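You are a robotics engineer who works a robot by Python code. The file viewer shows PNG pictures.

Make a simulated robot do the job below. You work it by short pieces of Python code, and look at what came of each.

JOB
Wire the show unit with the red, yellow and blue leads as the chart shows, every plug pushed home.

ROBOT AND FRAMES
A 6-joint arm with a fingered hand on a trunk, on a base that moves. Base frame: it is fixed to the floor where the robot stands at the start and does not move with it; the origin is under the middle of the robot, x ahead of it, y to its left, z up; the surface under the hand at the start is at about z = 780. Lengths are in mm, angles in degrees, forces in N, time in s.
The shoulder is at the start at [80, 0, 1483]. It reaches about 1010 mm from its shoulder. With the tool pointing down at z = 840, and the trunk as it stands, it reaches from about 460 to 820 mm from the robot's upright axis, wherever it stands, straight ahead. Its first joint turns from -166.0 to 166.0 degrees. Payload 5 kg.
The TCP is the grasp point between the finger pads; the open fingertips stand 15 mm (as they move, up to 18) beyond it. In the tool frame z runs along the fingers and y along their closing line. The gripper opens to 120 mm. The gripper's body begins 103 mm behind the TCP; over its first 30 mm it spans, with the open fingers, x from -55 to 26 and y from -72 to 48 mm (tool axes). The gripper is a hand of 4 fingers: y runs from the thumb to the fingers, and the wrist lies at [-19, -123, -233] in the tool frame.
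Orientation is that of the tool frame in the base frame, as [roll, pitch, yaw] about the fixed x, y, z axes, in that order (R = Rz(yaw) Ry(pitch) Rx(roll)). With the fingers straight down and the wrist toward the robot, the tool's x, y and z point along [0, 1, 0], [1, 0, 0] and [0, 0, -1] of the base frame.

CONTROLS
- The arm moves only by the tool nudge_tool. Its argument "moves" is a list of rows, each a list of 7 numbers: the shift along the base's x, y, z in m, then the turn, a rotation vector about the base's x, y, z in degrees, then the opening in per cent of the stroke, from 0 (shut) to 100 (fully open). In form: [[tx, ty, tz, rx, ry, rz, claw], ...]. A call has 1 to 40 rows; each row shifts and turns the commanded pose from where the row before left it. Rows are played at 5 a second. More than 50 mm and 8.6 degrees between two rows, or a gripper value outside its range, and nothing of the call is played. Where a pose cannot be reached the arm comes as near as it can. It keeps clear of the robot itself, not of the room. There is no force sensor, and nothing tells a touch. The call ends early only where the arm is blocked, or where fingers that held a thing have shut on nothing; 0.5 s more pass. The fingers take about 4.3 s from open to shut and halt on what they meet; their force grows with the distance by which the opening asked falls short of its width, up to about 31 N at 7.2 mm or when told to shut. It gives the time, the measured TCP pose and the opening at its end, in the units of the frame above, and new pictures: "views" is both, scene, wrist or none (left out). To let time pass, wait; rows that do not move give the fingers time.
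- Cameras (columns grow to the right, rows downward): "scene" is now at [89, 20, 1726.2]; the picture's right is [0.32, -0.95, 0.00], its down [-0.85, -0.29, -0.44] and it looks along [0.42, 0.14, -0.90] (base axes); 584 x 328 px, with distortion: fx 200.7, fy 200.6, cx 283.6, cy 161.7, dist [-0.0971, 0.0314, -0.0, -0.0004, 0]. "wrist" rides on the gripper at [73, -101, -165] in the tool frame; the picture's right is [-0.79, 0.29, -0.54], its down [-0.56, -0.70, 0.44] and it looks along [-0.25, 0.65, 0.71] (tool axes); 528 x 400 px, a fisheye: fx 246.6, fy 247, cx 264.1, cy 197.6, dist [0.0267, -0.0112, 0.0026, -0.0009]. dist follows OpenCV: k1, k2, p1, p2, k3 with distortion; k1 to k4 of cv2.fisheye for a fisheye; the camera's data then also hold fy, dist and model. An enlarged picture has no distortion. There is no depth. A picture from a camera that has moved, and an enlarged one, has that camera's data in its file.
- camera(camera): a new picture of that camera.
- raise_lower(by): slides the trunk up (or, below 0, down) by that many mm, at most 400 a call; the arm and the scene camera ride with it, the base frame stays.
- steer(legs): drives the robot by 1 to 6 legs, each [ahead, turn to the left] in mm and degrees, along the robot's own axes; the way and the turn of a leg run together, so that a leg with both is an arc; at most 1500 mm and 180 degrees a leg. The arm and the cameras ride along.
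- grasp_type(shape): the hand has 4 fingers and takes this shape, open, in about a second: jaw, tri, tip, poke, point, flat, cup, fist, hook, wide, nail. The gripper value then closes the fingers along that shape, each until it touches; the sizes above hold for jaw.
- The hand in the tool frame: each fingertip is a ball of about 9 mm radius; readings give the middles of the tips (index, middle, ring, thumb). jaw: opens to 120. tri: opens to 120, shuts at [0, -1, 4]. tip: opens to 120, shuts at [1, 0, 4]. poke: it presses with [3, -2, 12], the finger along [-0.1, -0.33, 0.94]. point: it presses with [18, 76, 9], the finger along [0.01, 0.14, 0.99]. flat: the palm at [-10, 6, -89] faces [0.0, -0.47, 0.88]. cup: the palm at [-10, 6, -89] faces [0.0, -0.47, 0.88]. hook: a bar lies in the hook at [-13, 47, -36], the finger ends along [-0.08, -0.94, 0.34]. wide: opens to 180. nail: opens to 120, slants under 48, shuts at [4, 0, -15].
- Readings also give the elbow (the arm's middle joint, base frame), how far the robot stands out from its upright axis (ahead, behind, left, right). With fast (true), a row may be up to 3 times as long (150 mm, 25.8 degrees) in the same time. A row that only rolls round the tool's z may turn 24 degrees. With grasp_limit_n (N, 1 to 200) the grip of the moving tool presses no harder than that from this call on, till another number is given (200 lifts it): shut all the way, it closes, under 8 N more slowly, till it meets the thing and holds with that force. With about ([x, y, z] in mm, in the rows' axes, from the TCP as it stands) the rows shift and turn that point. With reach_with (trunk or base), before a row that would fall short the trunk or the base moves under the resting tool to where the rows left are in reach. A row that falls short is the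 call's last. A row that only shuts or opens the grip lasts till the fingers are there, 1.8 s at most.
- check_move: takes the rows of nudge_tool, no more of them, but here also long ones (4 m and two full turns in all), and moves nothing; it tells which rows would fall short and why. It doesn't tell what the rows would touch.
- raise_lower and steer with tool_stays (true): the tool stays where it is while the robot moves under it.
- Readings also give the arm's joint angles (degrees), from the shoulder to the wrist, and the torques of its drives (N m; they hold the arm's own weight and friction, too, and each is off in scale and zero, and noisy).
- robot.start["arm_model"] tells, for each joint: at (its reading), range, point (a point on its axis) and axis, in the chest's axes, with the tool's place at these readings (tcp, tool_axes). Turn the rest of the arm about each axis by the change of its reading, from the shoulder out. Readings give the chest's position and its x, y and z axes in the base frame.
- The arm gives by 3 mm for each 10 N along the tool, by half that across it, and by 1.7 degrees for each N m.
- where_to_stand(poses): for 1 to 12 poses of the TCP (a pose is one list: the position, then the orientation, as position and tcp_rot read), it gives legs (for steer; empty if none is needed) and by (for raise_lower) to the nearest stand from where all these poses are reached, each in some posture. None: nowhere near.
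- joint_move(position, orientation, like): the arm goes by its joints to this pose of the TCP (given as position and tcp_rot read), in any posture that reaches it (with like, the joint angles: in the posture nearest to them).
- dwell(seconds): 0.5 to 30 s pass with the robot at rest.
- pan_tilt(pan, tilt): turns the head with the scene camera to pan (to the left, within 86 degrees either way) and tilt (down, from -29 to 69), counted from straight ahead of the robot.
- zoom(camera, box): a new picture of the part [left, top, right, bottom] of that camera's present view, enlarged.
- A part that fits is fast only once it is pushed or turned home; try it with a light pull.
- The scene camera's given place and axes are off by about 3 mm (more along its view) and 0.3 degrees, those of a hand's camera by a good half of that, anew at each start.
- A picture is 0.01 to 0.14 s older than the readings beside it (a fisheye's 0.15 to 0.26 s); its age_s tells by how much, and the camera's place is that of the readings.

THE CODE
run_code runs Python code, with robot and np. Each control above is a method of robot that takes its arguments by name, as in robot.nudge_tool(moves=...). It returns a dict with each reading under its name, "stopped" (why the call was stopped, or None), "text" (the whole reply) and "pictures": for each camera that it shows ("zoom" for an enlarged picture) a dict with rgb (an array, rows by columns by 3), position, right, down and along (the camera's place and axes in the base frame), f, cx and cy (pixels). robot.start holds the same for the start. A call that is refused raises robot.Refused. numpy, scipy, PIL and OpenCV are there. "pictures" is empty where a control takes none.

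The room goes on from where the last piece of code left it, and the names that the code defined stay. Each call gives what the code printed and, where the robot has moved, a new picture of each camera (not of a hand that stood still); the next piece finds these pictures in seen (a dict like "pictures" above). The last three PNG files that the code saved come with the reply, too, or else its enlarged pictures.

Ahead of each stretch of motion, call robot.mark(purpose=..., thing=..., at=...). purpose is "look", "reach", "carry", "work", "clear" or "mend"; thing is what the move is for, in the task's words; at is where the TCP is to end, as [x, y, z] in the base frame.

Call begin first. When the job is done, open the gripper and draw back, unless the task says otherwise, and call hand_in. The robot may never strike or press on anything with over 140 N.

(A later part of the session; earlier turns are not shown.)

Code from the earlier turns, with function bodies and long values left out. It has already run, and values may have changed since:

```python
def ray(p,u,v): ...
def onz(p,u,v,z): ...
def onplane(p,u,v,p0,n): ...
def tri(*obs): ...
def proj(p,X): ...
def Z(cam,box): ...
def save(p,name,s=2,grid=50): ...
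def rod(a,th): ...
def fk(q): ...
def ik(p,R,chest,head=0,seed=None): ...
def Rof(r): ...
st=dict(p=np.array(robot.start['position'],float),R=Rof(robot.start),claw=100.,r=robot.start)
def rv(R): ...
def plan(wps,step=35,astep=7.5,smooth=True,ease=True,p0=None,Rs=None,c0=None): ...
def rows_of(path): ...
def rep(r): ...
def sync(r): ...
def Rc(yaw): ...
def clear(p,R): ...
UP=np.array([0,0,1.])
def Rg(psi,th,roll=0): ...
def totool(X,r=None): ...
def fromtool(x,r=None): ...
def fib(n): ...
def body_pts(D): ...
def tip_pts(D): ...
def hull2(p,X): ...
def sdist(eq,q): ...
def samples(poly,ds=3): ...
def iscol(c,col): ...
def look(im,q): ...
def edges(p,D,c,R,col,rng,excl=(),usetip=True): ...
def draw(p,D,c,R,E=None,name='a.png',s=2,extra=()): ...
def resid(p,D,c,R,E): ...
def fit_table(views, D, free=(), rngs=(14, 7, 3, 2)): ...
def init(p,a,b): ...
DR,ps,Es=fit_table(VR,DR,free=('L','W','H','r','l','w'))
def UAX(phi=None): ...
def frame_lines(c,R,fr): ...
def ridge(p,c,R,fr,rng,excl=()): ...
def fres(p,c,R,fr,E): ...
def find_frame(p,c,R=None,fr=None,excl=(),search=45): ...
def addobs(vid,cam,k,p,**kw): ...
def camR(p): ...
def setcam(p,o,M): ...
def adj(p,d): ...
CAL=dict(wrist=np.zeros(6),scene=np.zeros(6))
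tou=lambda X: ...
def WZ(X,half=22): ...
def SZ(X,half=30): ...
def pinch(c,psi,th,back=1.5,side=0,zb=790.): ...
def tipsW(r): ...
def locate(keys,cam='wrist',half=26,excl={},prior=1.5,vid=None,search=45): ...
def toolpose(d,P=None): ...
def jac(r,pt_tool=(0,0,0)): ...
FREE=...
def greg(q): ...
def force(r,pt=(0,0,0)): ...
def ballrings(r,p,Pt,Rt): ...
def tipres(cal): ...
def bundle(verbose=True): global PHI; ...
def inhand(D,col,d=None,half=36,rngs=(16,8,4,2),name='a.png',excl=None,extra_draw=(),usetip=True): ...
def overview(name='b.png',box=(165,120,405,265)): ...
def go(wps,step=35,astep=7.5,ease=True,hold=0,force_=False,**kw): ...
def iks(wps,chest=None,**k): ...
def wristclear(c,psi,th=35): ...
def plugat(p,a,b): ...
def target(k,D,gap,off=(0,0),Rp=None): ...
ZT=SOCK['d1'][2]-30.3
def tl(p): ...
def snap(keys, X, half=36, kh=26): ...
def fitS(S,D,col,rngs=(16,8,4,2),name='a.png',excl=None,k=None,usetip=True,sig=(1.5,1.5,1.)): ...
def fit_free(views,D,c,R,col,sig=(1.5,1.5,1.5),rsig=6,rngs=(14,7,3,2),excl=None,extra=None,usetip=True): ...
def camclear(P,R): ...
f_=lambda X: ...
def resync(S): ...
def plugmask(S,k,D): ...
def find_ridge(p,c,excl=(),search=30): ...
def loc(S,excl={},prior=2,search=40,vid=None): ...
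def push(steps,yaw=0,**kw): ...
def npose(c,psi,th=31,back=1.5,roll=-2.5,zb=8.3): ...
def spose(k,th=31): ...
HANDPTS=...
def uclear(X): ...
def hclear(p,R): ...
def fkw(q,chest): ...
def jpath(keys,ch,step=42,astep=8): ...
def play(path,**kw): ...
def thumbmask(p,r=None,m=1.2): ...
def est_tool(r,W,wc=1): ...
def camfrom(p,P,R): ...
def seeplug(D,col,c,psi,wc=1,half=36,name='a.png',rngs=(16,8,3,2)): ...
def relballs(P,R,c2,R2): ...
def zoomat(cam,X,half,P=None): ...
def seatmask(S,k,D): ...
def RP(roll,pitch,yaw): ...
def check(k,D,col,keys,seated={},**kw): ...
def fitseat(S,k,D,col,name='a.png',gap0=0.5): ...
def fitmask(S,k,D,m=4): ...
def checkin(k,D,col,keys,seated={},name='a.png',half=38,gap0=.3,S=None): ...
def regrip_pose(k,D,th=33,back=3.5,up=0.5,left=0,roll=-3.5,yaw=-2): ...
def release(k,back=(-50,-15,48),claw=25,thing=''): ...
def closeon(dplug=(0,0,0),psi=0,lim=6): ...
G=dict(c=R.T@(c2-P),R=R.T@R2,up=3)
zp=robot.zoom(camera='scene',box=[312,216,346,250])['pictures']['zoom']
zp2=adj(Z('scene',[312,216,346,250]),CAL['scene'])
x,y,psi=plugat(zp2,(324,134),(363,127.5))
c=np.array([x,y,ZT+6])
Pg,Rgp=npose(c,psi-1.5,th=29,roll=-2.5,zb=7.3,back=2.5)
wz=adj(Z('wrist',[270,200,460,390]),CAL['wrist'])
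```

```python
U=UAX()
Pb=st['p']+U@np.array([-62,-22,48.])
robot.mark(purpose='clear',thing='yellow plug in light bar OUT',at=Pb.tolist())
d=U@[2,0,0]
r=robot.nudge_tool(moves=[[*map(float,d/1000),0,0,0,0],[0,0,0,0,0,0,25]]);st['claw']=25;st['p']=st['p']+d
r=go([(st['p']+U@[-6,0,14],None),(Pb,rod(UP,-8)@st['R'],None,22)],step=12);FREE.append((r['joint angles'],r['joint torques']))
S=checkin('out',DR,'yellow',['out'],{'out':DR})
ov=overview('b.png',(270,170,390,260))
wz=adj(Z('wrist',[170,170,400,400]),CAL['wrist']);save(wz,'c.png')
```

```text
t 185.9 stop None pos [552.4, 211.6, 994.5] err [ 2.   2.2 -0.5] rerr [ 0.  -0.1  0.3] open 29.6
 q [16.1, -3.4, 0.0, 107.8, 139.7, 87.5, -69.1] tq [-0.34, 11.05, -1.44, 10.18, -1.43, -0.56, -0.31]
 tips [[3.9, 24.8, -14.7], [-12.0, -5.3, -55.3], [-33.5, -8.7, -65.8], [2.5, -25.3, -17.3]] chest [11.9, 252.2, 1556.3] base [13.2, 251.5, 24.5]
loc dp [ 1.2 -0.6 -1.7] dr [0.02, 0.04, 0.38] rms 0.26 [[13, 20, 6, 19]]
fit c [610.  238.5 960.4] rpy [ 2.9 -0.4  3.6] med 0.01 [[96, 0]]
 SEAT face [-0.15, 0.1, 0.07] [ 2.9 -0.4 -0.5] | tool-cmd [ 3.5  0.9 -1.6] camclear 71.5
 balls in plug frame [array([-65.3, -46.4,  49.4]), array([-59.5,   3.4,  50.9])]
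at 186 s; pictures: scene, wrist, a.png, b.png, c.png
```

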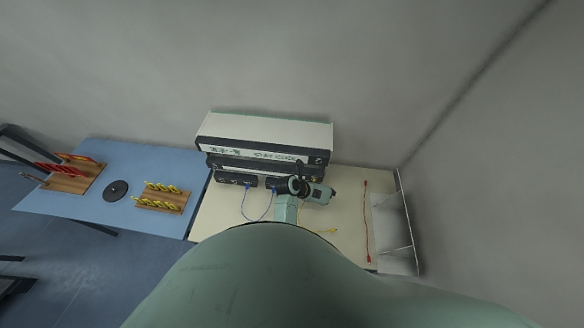

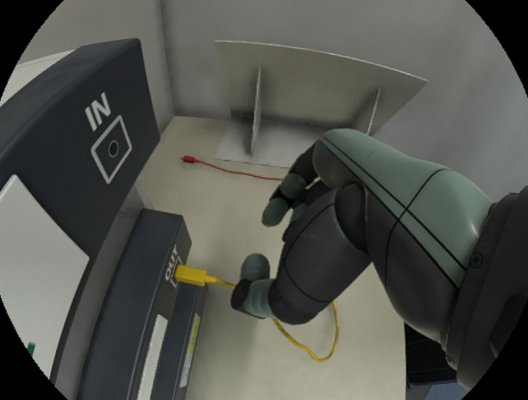

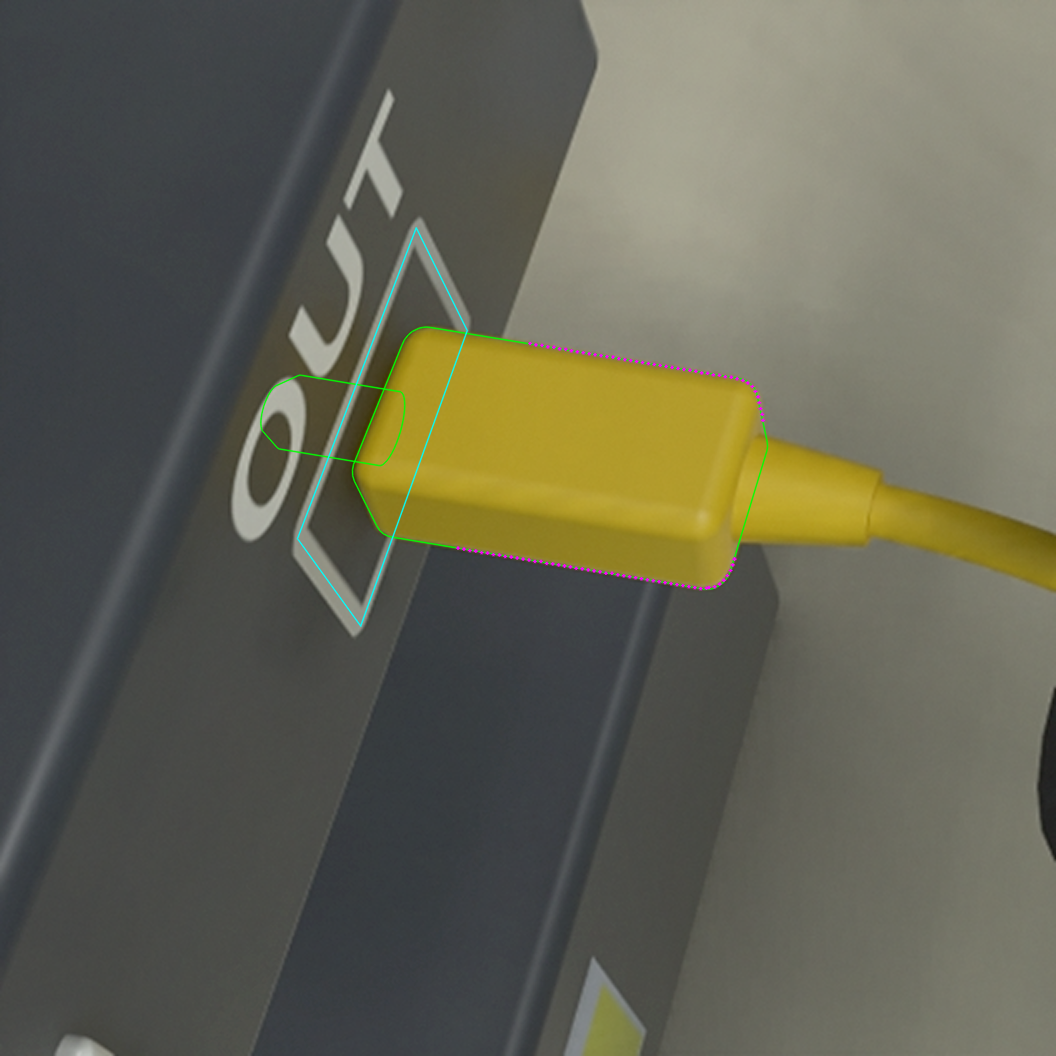

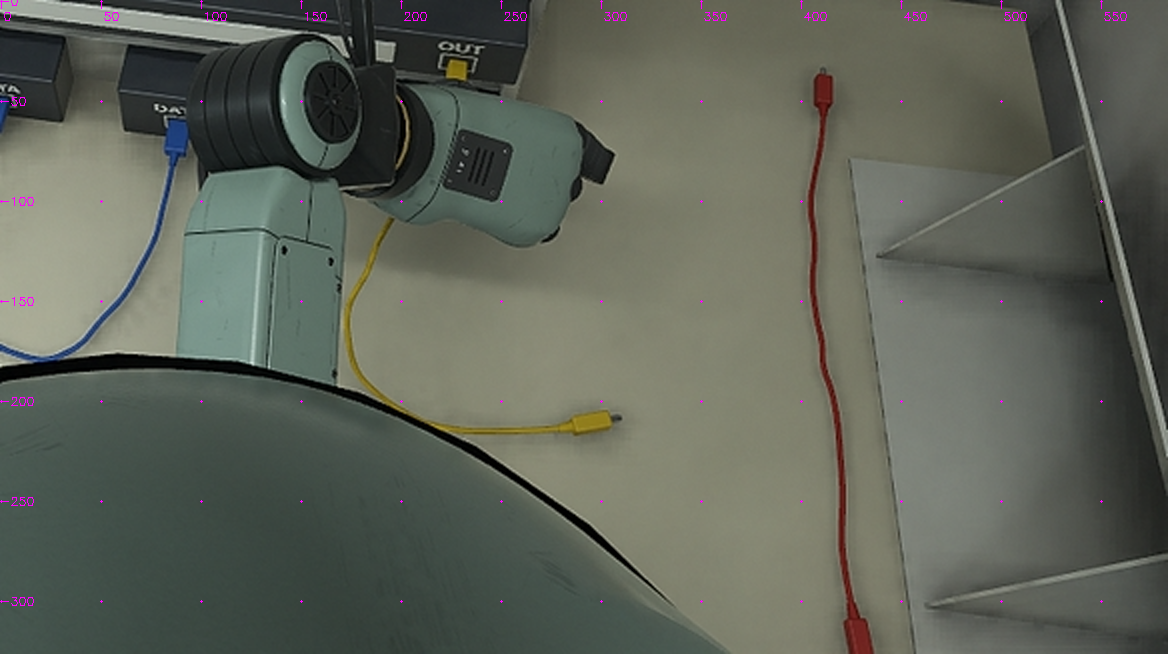

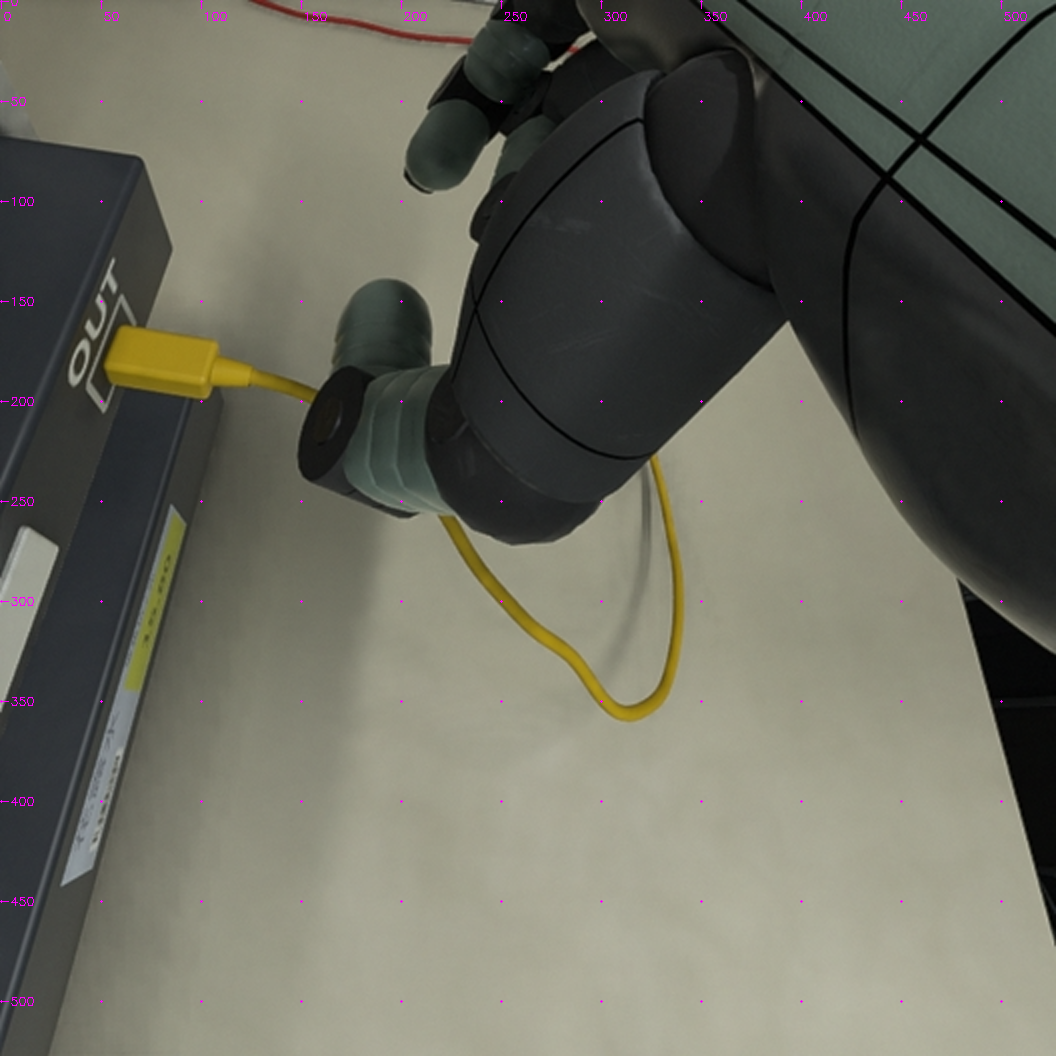

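```python
def dense(P,n=20):
    P=np.array(P,float);t=np.linspace(0,len(P)-1,(len(P)-1)*n+1);return np.stack([np.interp(t,range(len(P)),P[:,k]) for k in range(P.shape[1])],1)
sA=dense([(226,50),(222,70),(217,82),(203,98),(193,112),(186,130),(177,146),(173,160)]);sB=dense([(173,160),(176,180),(186,194),(203,206),(230,215),(285,213)])
C=[]
for (u,v),s_ in [((155,198),sA),((221,258),sA),((240,287),sA),((265,314),sA),((286,330),sA),((302,351),sA),((316,357),np.r_[sA[-30:],sB[:30]]),((332,343),sB),((339,300),sB),((336,265),sB),((327,229),sB)]:
    o=min((tri((wz,u,v),(ov,a,b)) for a,b in s_),key=lambda o:o[1].sum());C.append(o[0]);print(u,v,o)
```

```text
155 198 (array([566.9, 240.3, 966.4]), array([0.1, 0.1]))
221 258 (array([526.2, 256.7, 943.4]), array([0.1, 0.1]))
240 287 (array([512.5, 265.8, 929. ]), array([0.1, 0.1]))
265 314 (array([493.7, 272.7, 907.7]), array([0.1, 0.1]))
286 330 (array([479.4, 277.3, 900.6]), array([0.1, 0.1]))
302 351 (array([462.3, 283.4, 872.8]), array([0., 0.]))
316 357 (array([453.7, 284.5, 873.4]), array([0.3, 0.3]))
332 343 (array([434.2, 272.7, 844.6]), array([0.2, 0.2]))
339 300 (array([420.7, 241.8, 821.5]), array([0., 0.]))
336 265 (array([418.4, 214.5, 809.2]), array([0.4, 0.4]))
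327 229 (array([421.8, 182.3, 796.1]), array([0.3, 0.3]))
at 186 s; pictures: none, as the robot has not moved
```

```python
CORD=dense([[596,237.5,960.4],[585,237,960.5],[567,241,960]]+[list(x) for x in C[1:]],6)
def cordclear(p,R,CO=None):
    CO=CORD if CO is None else CO
    d=[np.linalg.norm(CO-(p+R@np.array(x)),axis=1).min()-rr for x,rr in HANDPTS];return round(min(d)),int(np.argmin(d))
zp2=adj(Z('scene',[312,216,346,250]),CAL['scene'])
c2,R2,Es=fit_free([zp2],DR,c,rod(UP,psi),'yellow',sig=(4,4,.3),rsig=np.array([1.5,2.5,8]),rngs=(8,4,3,2),usetip=False);draw(zp2,DR,c2,R2,Es[0],'a.png')
c=c2;psi=np.degrees(np.arctan2(R2[1,0],R2[0,0]))
for th in (0,5,10,15,20,29):
    Pg,Rgp=npose(c,psi-1.5,th=th,roll=-2.5,zb=7.5,back=2.5)
    G0=dict(G);G.update(c=Rgp.T@(c-Pg),R=Rg(-1.5,th,-2.5).T);Ph,Rh=target('hdr',DR,-9.3);G.update(G0)
    sd=np.array(st['r']['joint angles'])
    print(th,'wrist',Pg+Rgp@[-19,-123,-233],cordclear(Pg,Rgp),hclear(Pg,Rgp),ik(Pg,Rgp,[13.2,251.5,1556],24.5,seed=sd)[0][0],'| hdr',hclear(Ph,Rh),[round(uclear(Ph+Rh@np.array(x))-rr) for x,rr in HANDPTS[:9]],ik(Ph,Rh,[13.2,251.5,1556],24.5,seed=sd)[0][0])
```

```text
fit c [447.6  97.8 788.1] rpy [  1.1   0.2 -67.6] med 0.47 [[45, 0]]
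0 wrist [ 561.4  168.1 1001.8] (27, 11) (12, -18) [ 38.2  26.8   0.   32.2 158.8  92.9 -29.1] | hdr (-1, 303) [7, 5, -1, 28, 56, 30, -1, 16, 41] [  14.8   20.6    0.    98.2  135.2  115.  -104.5]
5 wrist [554.5 185.7 999. ] (13, 11) (17, -18) [ 36.4  24.3   0.   36.  156.2  92.9 -25.3] | hdr (1, 302) [6, 4, 2, 32, 60, 32, 1, 19, 44] [  14.6   18.7    0.   101.2  135.9  113.2 -101.7]
10 wrist [547.8 202.9 994.6] (-1, 11) (23, -18) [ 34.5  22.5   0.   38.1 153.6  92.4 -21.1] | hdr (3, 302) [5, 4, 4, 35, 63, 35, 3, 22, 47] [ 14.3  16.1   0.  104.4 136.4 109.8 -98.6]
15 wrist [541.1 219.8 988.5] (-12, 11) (28, -18) [ 32.5  21.3   0.   38.9 150.8  91.5 -16.6] | hdr (3, 302) [4, 3, 7, 38, 67, 37, 5, 25, 50] [ 14.   13.5   0.  107.1 136.8 106.1 -95.3]
20 wrist [534.5 236.  980.9] (-22, 11) (33, -18) [ 30.6  20.6   0.   38.5 147.9  90.4 -11.6] | hdr (2, 302) [3, 2, 10, 42, 70, 40, 7, 28, 52] [ 13.7  10.8   0.  109.4 137.1 102.  -91.8]
29 wrist [523.3 263.4 963.6] (-35, 11) (43, -18) [ 27.2  20.8   0.   34.3 142.6  87.9  -1.5] | hdr (0, 302) [1, 0, 14, 48, 76, 46, 11, 35, 55] [ 13.2   6.    0.  112.6 136.8  93.9 -85. ]
at 186 s; pictures: a.png
```

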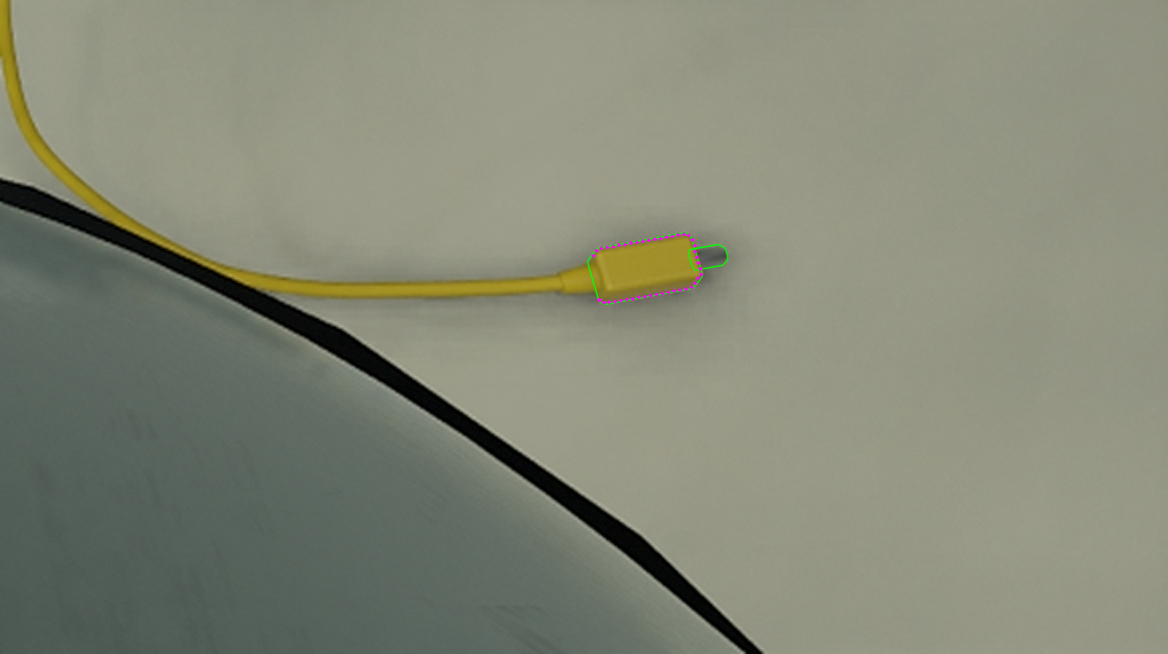

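```python
TH=9
Pg,Rgp=npose(c,psi-1.5,th=TH,roll=-2.5,zb=7.6,back=2.5)
wps=[([495,150,950],Rg(-28,22,-2.5),24),([455,104,860],Rg(-58,12,-2.5),23),(Pg+[0,0,22],Rgp,23,20)]
for p,R,_ in plan(wps): print(p,cordclear(p,R),hclear(p,R))
iks(wps)
ok=min(min(cordclear(p,R)[0],hclear(p,R)[0]) for p,R,_ in plan(wps))>8
if ok:
    robot.mark(purpose='reach',thing='other plug of the yellow lead',at=Pg.tolist())
    r=go(wps);FREE.append((r['joint angles'],r['joint torques']))
    P,R,c2,R2,psi2=seeplug(DR,'yellow',c,psi,half=42,rngs=(28,14,6,3,2));relballs(P,R,c2,R2)
```

```text
[544.4 203.  990.1] (29, 1) (63, 198)
[532.5 190.2 980.4] (33, 1) (57, 188)
[515.4 171.9 966.5] (47, 6) (50, 175)
[498.3 153.5 952.7] (49, 6) (47, 160)
[487.8 141.7 933.7] (53, 6) (41, 141)
[478.8 131.4 913.6] (63, 6) (37, 121)
[469.9 121.1 893.4] (75, 7) (34, 101)
[460.9 110.8 873.3] (70, 10) (41, 81)
[454.  103.7 853.6] (62, 11) (35, 61)
[450.9 102.7 834.7] (45, 11) (30, 42)
[447.9 101.7 815.9] (30, 11) (25, 24)
[445.7 101.  802.7] (21, 11) (23, 10)
[444.7 100.6 796.1] (17, 11) (22, 4)
[[544. 203. 990.  16.  -3. 107. 139.  89. -68.   0.]
 [532. 190. 980.  17.  -3. 105. 138.  92. -65.   0.]
 [515. 172. 967.  18.  -2. 102. 136.  96. -62.   0.]
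 [498. 154. 953.  20.  -0.  98. 135. 100. -58.   0.]
 [488. 142. 934.  22.   2.  93. 137. 102. -54.   0.]
 [479. 131. 914.  24.   4.  88. 139. 104. -49.   0.]
 [470. 121. 893.  27.   7.  82. 142. 105. -45.   0.]
 [461. 111. 873.  29.  10.  75. 145. 106. -40.   0.]
 [454. 104. 854.  32.  12.  68. 147. 106. -36.   0.]
 [451. 103. 835.  33.  14.  62. 150. 104. -32.   0.]
 [448. 102. 816.  34.  17.  55. 152. 101. -29.   0.]
 [446. 101. 803.  35.  19.  50. 153.  99. -26.   0.]
 [445. 101. 796.  35.  20.  47. 154.  98. -25.   0.]]
t 189.0 stop None pos [446.5, 100.9, 797.1] err [1.8 0.3 1. ] rerr [-0.4 -0.2 -0. ] open 28.4
 q [34.8, 19.8, 0.0, 47.0, 153.7, 98.1, -24.3] tq [0.42, 18.46, -1.65, 7.28, -0.77, 1.22, -0.24]
 tips [[4.6, 23.4, -14.5], [-12.0, -5.3, -55.3], [-33.5, -8.7, -65.8], [3.0, -24.2, -17.3]] chest [12.1, 252.1, 1556.3] base [13.2, 251.5, 24.5]
fit c [450.4  98.5 788. ] rpy [ -9.6  -0.1 -68.4] med 0.21 [[116, 0]]
 tool-cmd [0.8 0.4 0.5]
 balls in plug frame [array([ -2.3, -30.1,  20. ]), array([-3.7, 16.9, 28.4])]
at 189 s; pictures: scene, wrist, a.png
```

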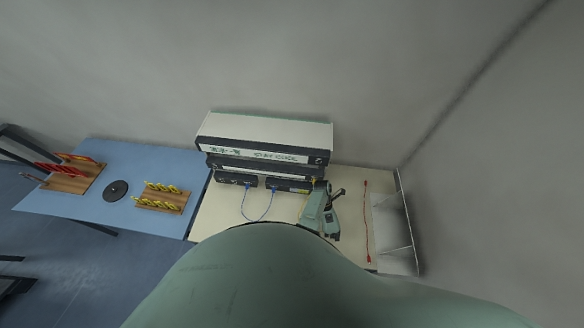

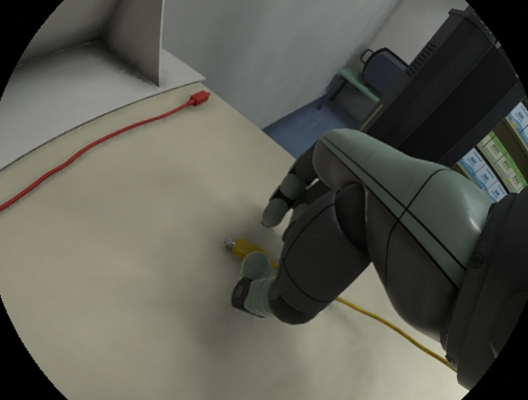

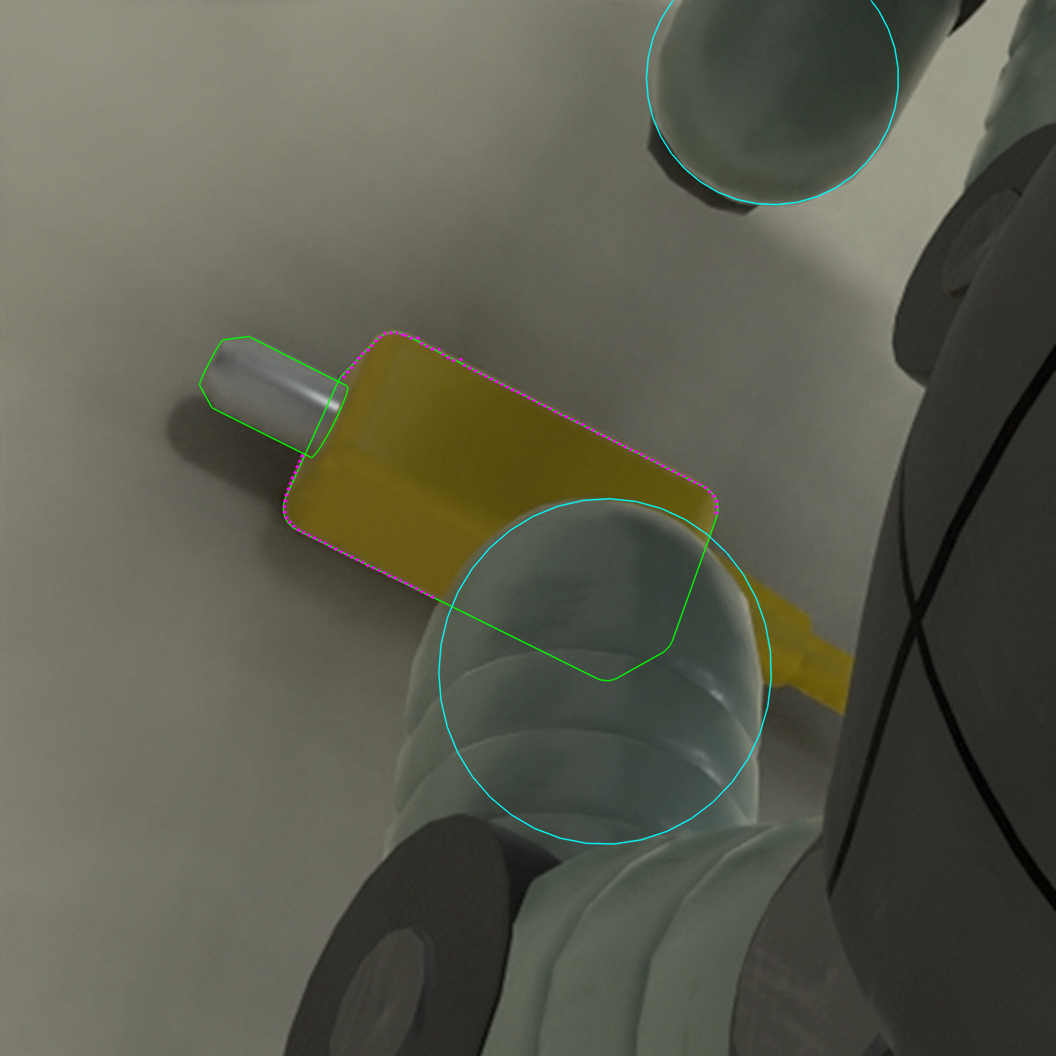

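```python
st['p'],st['R']=P,R
c=np.r_[c2[:2],ZT+6];psi=psi2
Pg,Rgp=npose(c,psi-1.0,th=TH,roll=-3,zb=7.6,back=2.5)
r=go([(Pg+[0,0,8],Rgp,22),(Pg,Rgp,21)],step=12);print(force(r,(2,0,-3)))
P,R,c2,R2,psi2=seeplug(DR,'yellow',c,psi,wc=0,half=42,rngs=(28,14,6,3,2));relballs(P,R,c2,rod(UP,psi2))
ov=overview('b.png',(290,165,370,225))
```

```text
t 189.6 stop None pos [448.9, 101.7, 774.1] err [ 1.5  0.5 -0. ] rerr [ 0.  -0.1  0.2] open 26.4
 q [34.7, 24.6, 0.0, 34.5, 154.2, 91.7, -21.1] tq [1.29, 16.29, -1.7, 5.05, -0.44, 1.25, -0.34]
 tips [[4.3, 22.3, -14.9], [-12.0, -5.3, -55.3], [-33.5, -8.7, -65.8], [2.9, -21.8, -17.0]] chest [13.2, 250.5, 1557.2] base [13.2, 251.5, 24.5]
(array([1.5, 0.6, 4. ]), array([0.8]), [0.87, -2.51, -1.22, 0.32, -0.08, -0.07], np.float64(0.8))
fit c [456.8  98.5 788. ] rpy [ -0.6  -1.7 -70.6] med 0.52 [[85, 0]]
 tool-cmd [1.7 0.6 0.4]
 balls in plug frame [array([ -3.3, -27.6,   3. ]), array([-6. , 16.5,  2.6])]
at 190 s; pictures: scene, wrist, a.png, b.png
```

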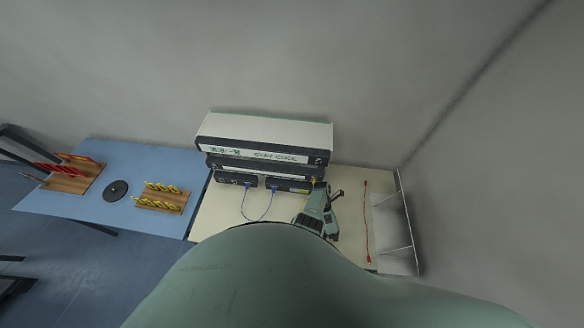

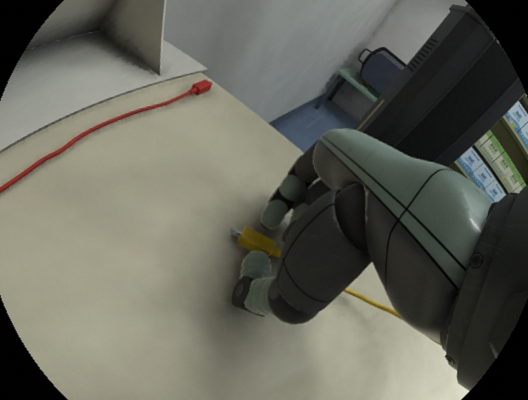

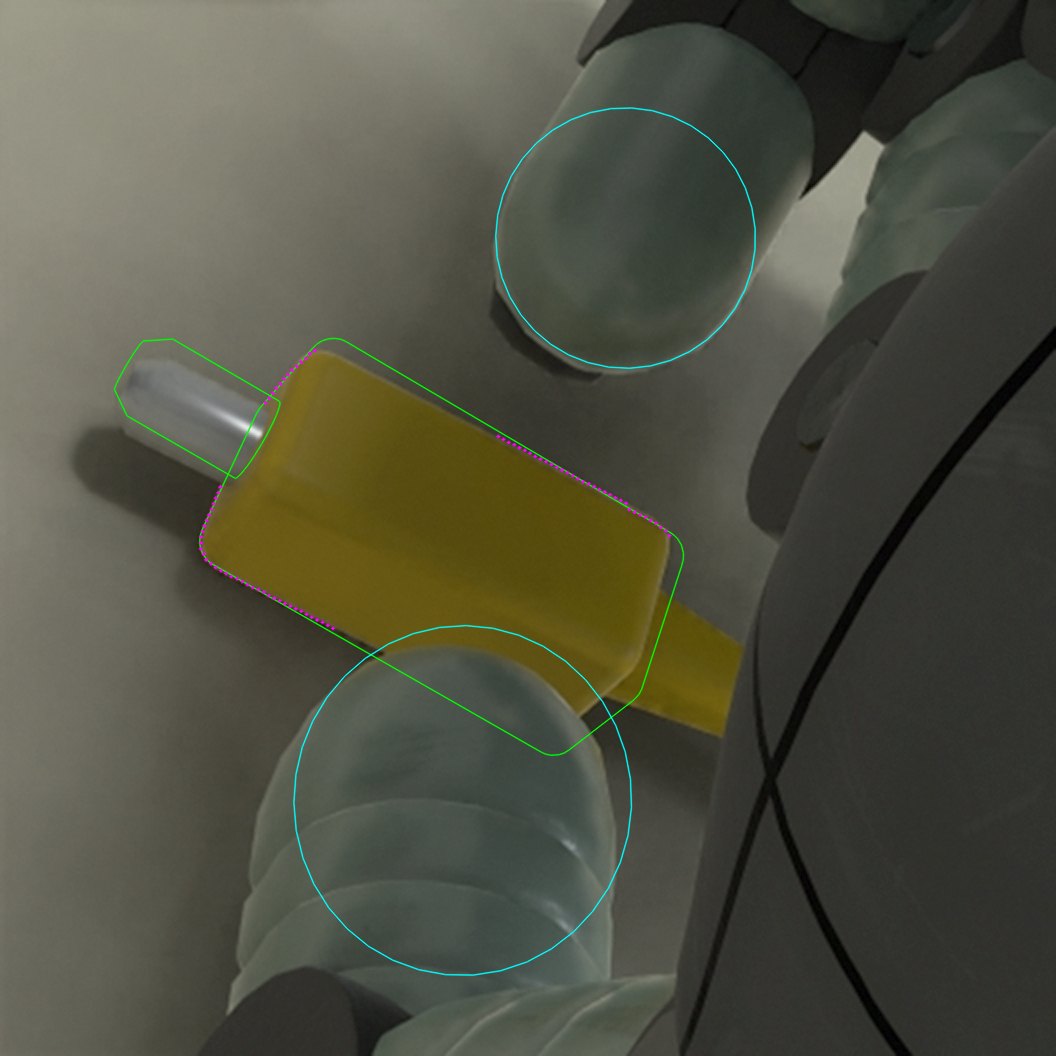

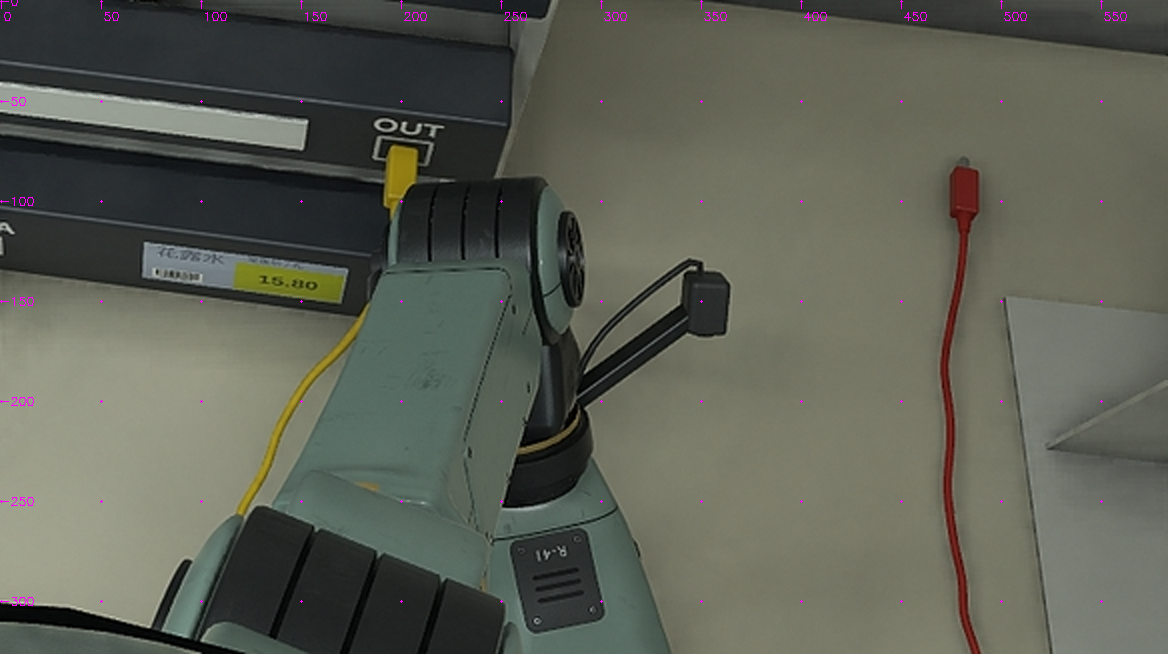

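```python
W=robot.camera(camera='wrist')['pictures']['wrist'];raw=zoomat('wrist',np.r_[c[:2],ZT+6],42,W)
P,R=est_tool(st['r'],W,0);h=camfrom(raw,P,R)
for sz in (.3,3):
    c3,R3,Es=fit_free([h],DR,np.array([455,98.5,788.]),rod(UP,-68)@rod([1,0,0],-5),'yellow',sig=(4,4,sz),rsig=np.array([8,2.5,8]),rngs=(14,10,8,6,3,2),excl=[[thumbmask(raw)]],usetip=False)
    relballs(P,R,c3,rod(UP,np.degrees(np.arctan2(R3[1,0],R3[0,0]))))
draw(h,DR,c3,R3,Es[0],'a.png',extra=ballrings(st['r'],h,P,R))
```

```text
fit c [456.7  98.5 787.8] rpy [-14.1   0.8 -68.6] med 0.02 [[122, 0]]
 balls in plug frame [array([ -4.2, -27.3,   3.2]), array([-5.4, 16.8,  2.7])]
fit c [453.4  97.9 783. ] rpy [ -8.4  -1.1 -67.2] med 0.05 [[130, 0]]
 balls in plug frame [array([ -4.1, -24. ,   8. ]), array([-4.2, 20.2,  7.5])]
at 190 s; pictures: a.png
```

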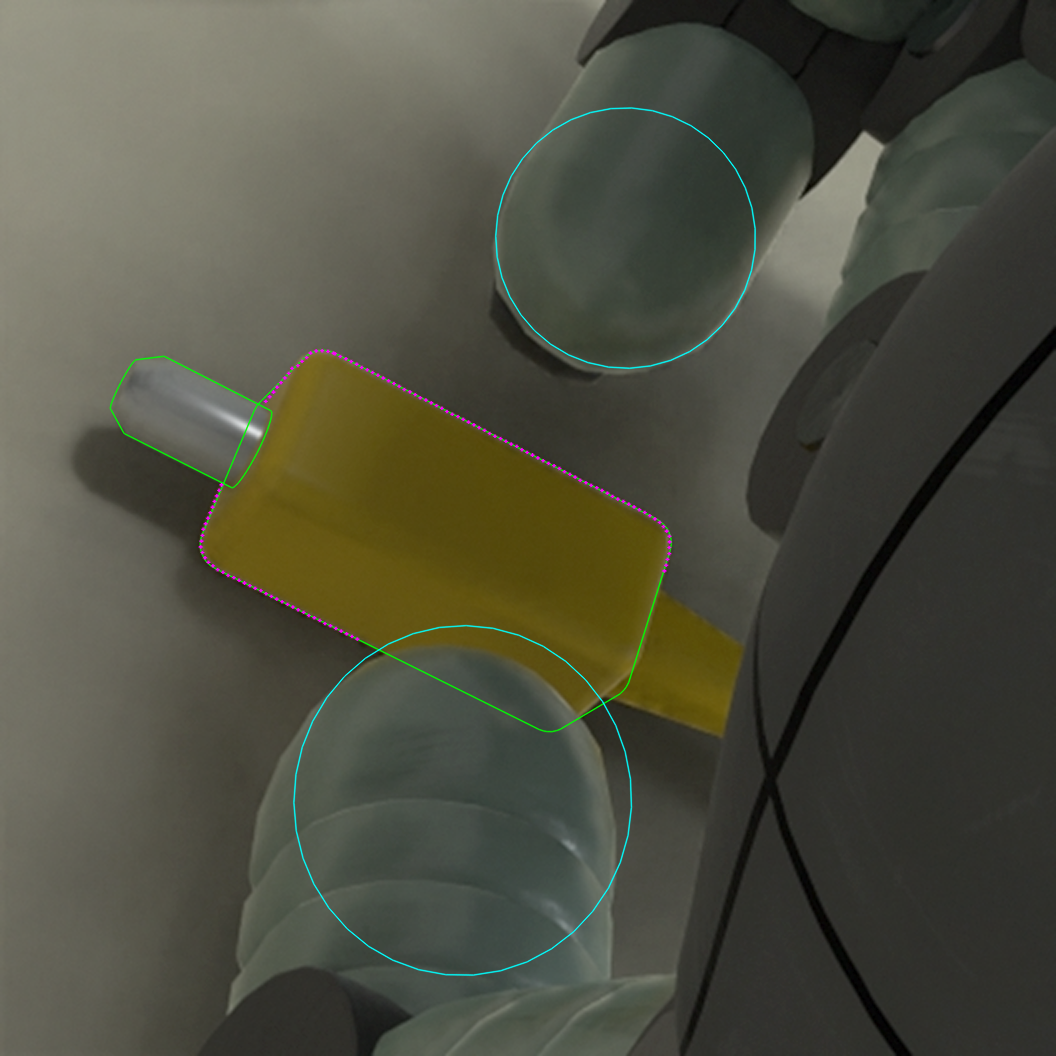

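```python
print({k:v for k,v in W.items() if k!='rgb'})
sr=SZ([346,-64,788],14);cs,Rs_,Es=fit_free([sr],DR,np.array([346,-64,788.]),rod(UP,179),'red',sig=(4,4,.3),rsig=np.array([1.5,2.5,8]),rngs=(14,8,4,3,2),usetip=False);draw(sr,DR,cs,Rs_,Es[0],'a.png')
wr=camfrom(zoomat('wrist',cs,30,W),P,R);cw,Rw,Es=fit_free([wr],DR,cs,Rs_,'red',sig=(6,6,.1),rsig=np.array([1.5,2.5,8]),rngs=(40,28,14,8,4,3,2),usetip=False);draw(wr,DR,cw,Rw,Es[0],'b.png')
print(wr['position'])
```

```text
{'position': array([569. ,  97.4, 943.4]), 'right': array([-0.6,  0.7,  0.4]), 'down': array([ 0.5,  0.7, -0.6]), 'along': array([-0.7, -0.1, -0.7]), 'f': 246.6, 'cx': 264.1, 'cy': 197.6, 'fy': 247.0, 'dist': array([ 0., -0.,  0., -0.]), 'model': 'fisheye', 'age_s': 0.198}
numpy/_core/fromnumeric.py:3860: RuntimeWarning: Mean of empty slice.
  return _methods._mean(a, axis=axis, dtype=dtype,
numpy/_core/_methods.py:144: RuntimeWarning: invalid value encountered in scalar divide
  ret = ret.dtype.type(ret / rcount)
fit c [346. -64. 788.] rpy [  0.   0. 179.] med nan [[0, 0]]
fit c [345.9 -72.9 788. ] rpy [  0.   -0.  179.3] med 0.99 [[2, 0]]
[568.1 100.  943.5]
at 190 s; pictures: a.png, b.png
```

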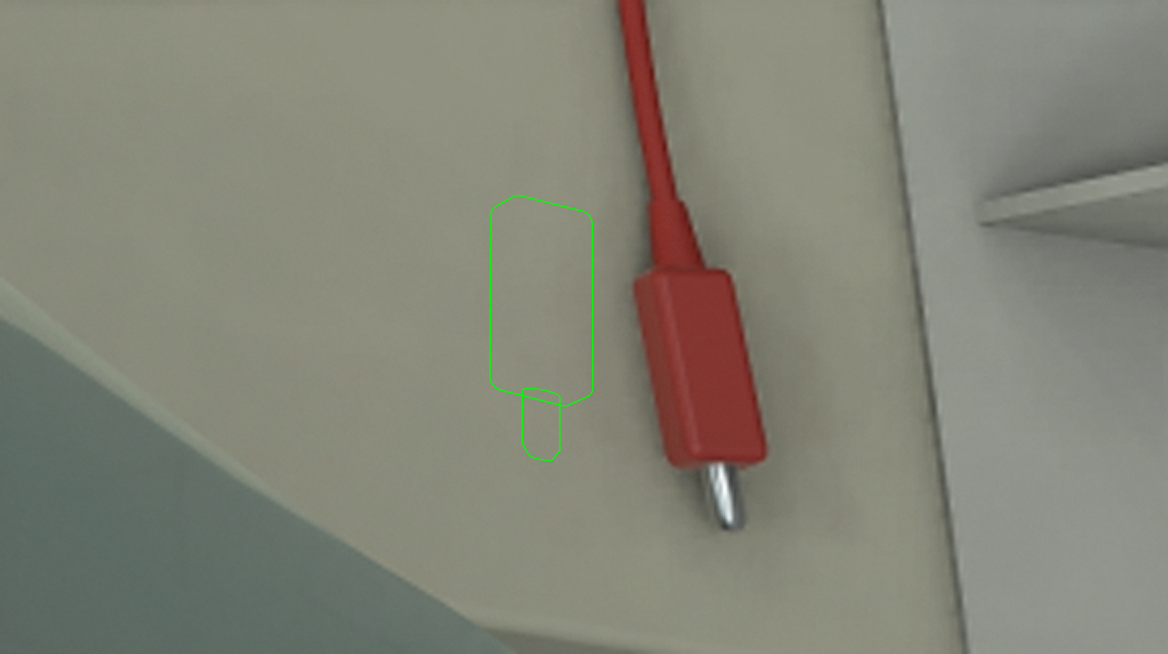

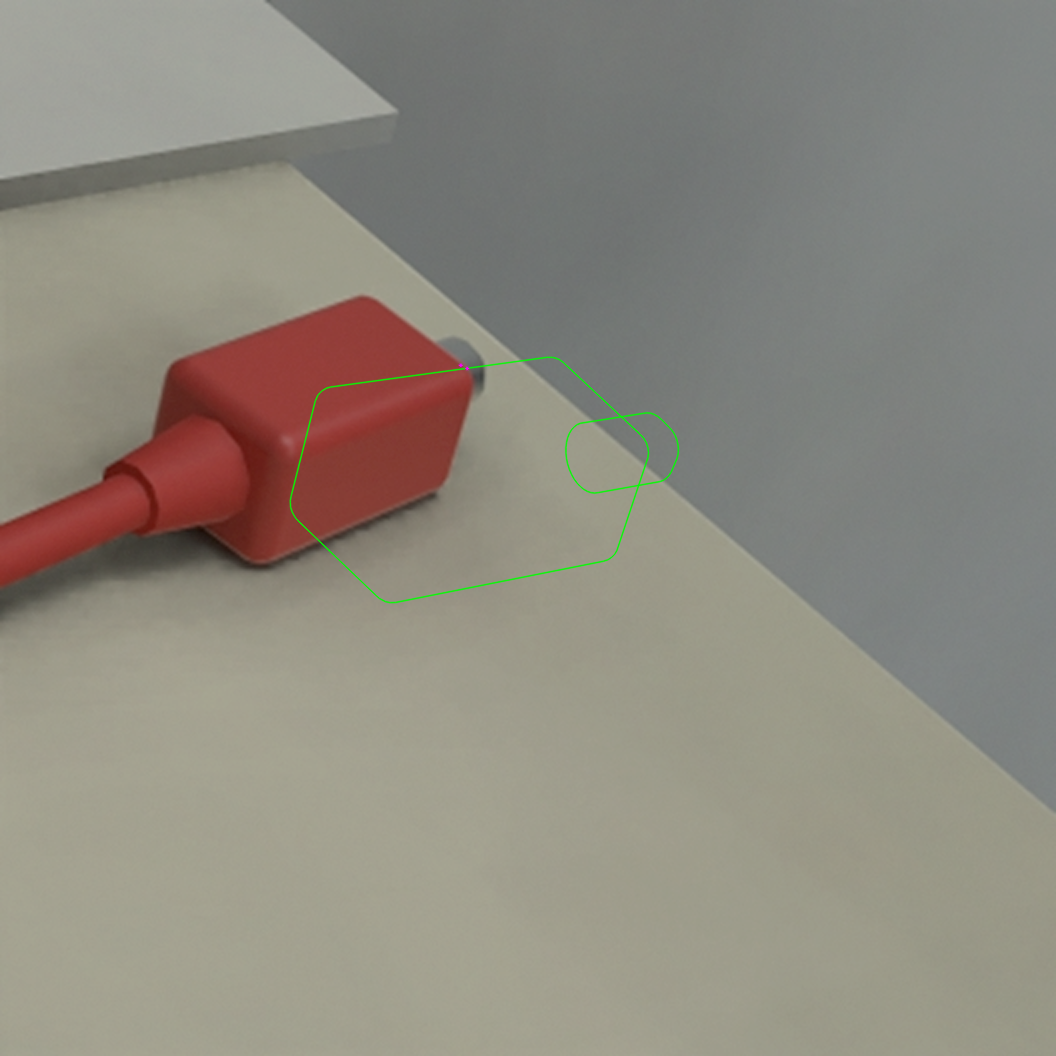

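```python
x_,y_,ps_=init(sr,(350,184),(363,255))
cs,Rs_,Es=fit_free([sr],DR,np.array([x_,y_,788.]),rod(UP,ps_),'red',sig=(4,4,.3),rsig=np.array([1.5,2.5,8]),rngs=(14,8,4,3,2),usetip=False)
for sz in (.1,6):
    cw,Rw,Es=fit_free([wr],DR,cs,Rs_,'red',sig=(6,6,sz),rsig=np.array([1.5,2.5,8]),rngs=(40,28,14,8,4,3,2),usetip=False)
draw(wr,DR,cw,Rw,Es[0],'b.png')
print(tri((sr,*proj(sr,cs)[0]),(wr,*proj(wr,cw)[0])))
o,d=ray(wr,*proj(wr,cw)[0]);t=(cs[:2]-o[:2])@d[:2]/(d[:2]@d[:2]);print(o+t*d-cs)
```

```text
fit c [341.4 -88.5 788. ] rpy [   0.9   -0.3 -169.4] med 0.25 [[85, 0]]
fit c [356.1 -81.2 787.8] rpy [   0.2    2.3 -165.8] med 0.68 [[131, 0]]
fit c [345.2 -90.6 780.1] rpy [   0.6   -0.7 -169.5] med 0.03 [[130, 0]]
(array([343.5, -91.9, 778.8]), array([0.1, 0.1]))
[ 2.7 -3.1 -8.8]
at 190 s; pictures: b.png
```

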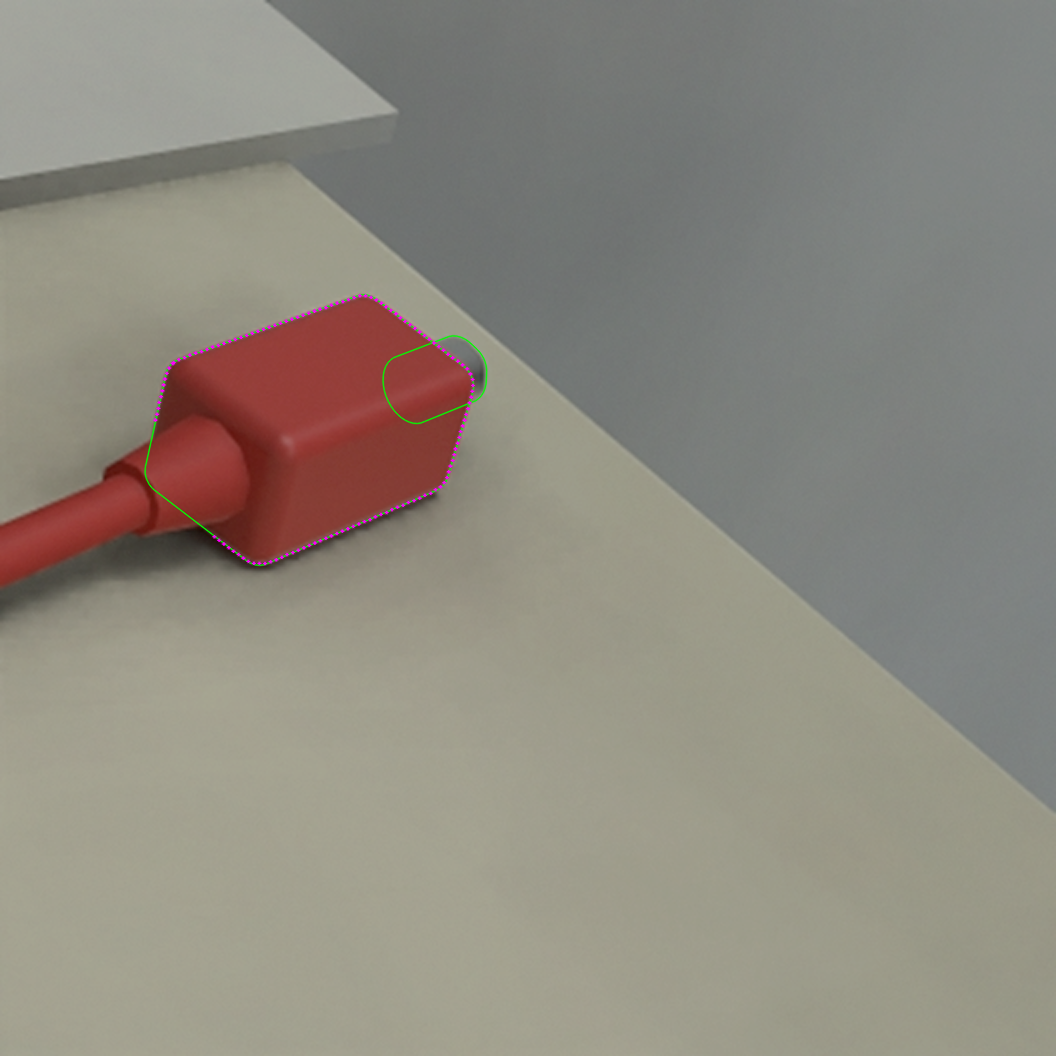

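```python
def settle():
    r=robot.dwell(seconds=.5);rep(r);return r
def seeplug(D,col,c,psi,wc=1,half=42,name='a.png',rngs=(28,14,10,6,3,2),roll=0,rs=5):
    r=st['r'];W=robot.camera(camera='wrist')['pictures']['wrist'];raw=zoomat('wrist',np.r_[c[:2],ZT+6],half,W)
    P,R=est_tool(r,W,wc);h=camfrom(raw,P,R);c0=np.r_[c[:2],ZT+D['H']/2]
    c2,R2,Es=fit_free([h],D,c0,rod(UP,psi)@rod([1,0,0],roll),col,sig=(4,4,.5),rsig=np.array([rs,2.5,8]),rngs=rngs,excl=[[thumbmask(raw)]],usetip=not D['round'])
    draw(h,D,c2,R2,Es[0],name,extra=ballrings(r,h,P,R));print(' tool-cmd',P-st['p'])
    return P,R,c2,R2,np.degrees(np.arctan2(R2[1,0],R2[0,0]))
r=settle();print(force(r,(2,0,-3)))
P,R,c2,R2,psi2=seeplug(DR,'yellow',c,psi,wc=0,roll=-8);relballs(P,R,c2,rod(UP,psi2))
```

```text
t 190.1 stop None pos [448.5, 101.0, 773.6] err [ 1.1 -0.2 -0.5] rerr [ 0.2 -0.1  0.2] open 25.5
 q [34.7, 24.3, 0.0, 35.1, 154.3, 91.8, -21.4] tq [0.62, 16.79, -1.4, 5.82, -0.29, 1.13, -0.39]
 tips [[4.3, 22.3, -14.9], [-12.0, -5.3, -55.3], [-33.5, -8.7, -65.8], [2.9, -21.8, -17.0]] chest [13.5, 251.5, 1556.2] base [13.2, 251.5, 24.5]
(array([ 0.5, -0.6,  3.2]), array([1.8]), [0.2, -1.94, -0.48, 0.47, -0.19, -0.12], np.float64(0.8))
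fit c [452.5  98.  787.8] rpy [ -7.7  -0.  -67.9] med 0.01 [[141, 0]]
 tool-cmd [ 1.2  0.7 -0.1]
 balls in plug frame [array([ -3.7, -23.7,   2.6]), array([-4.4, 20.5,  2.3])]
at 190 s; pictures: scene, wrist, a.png
```

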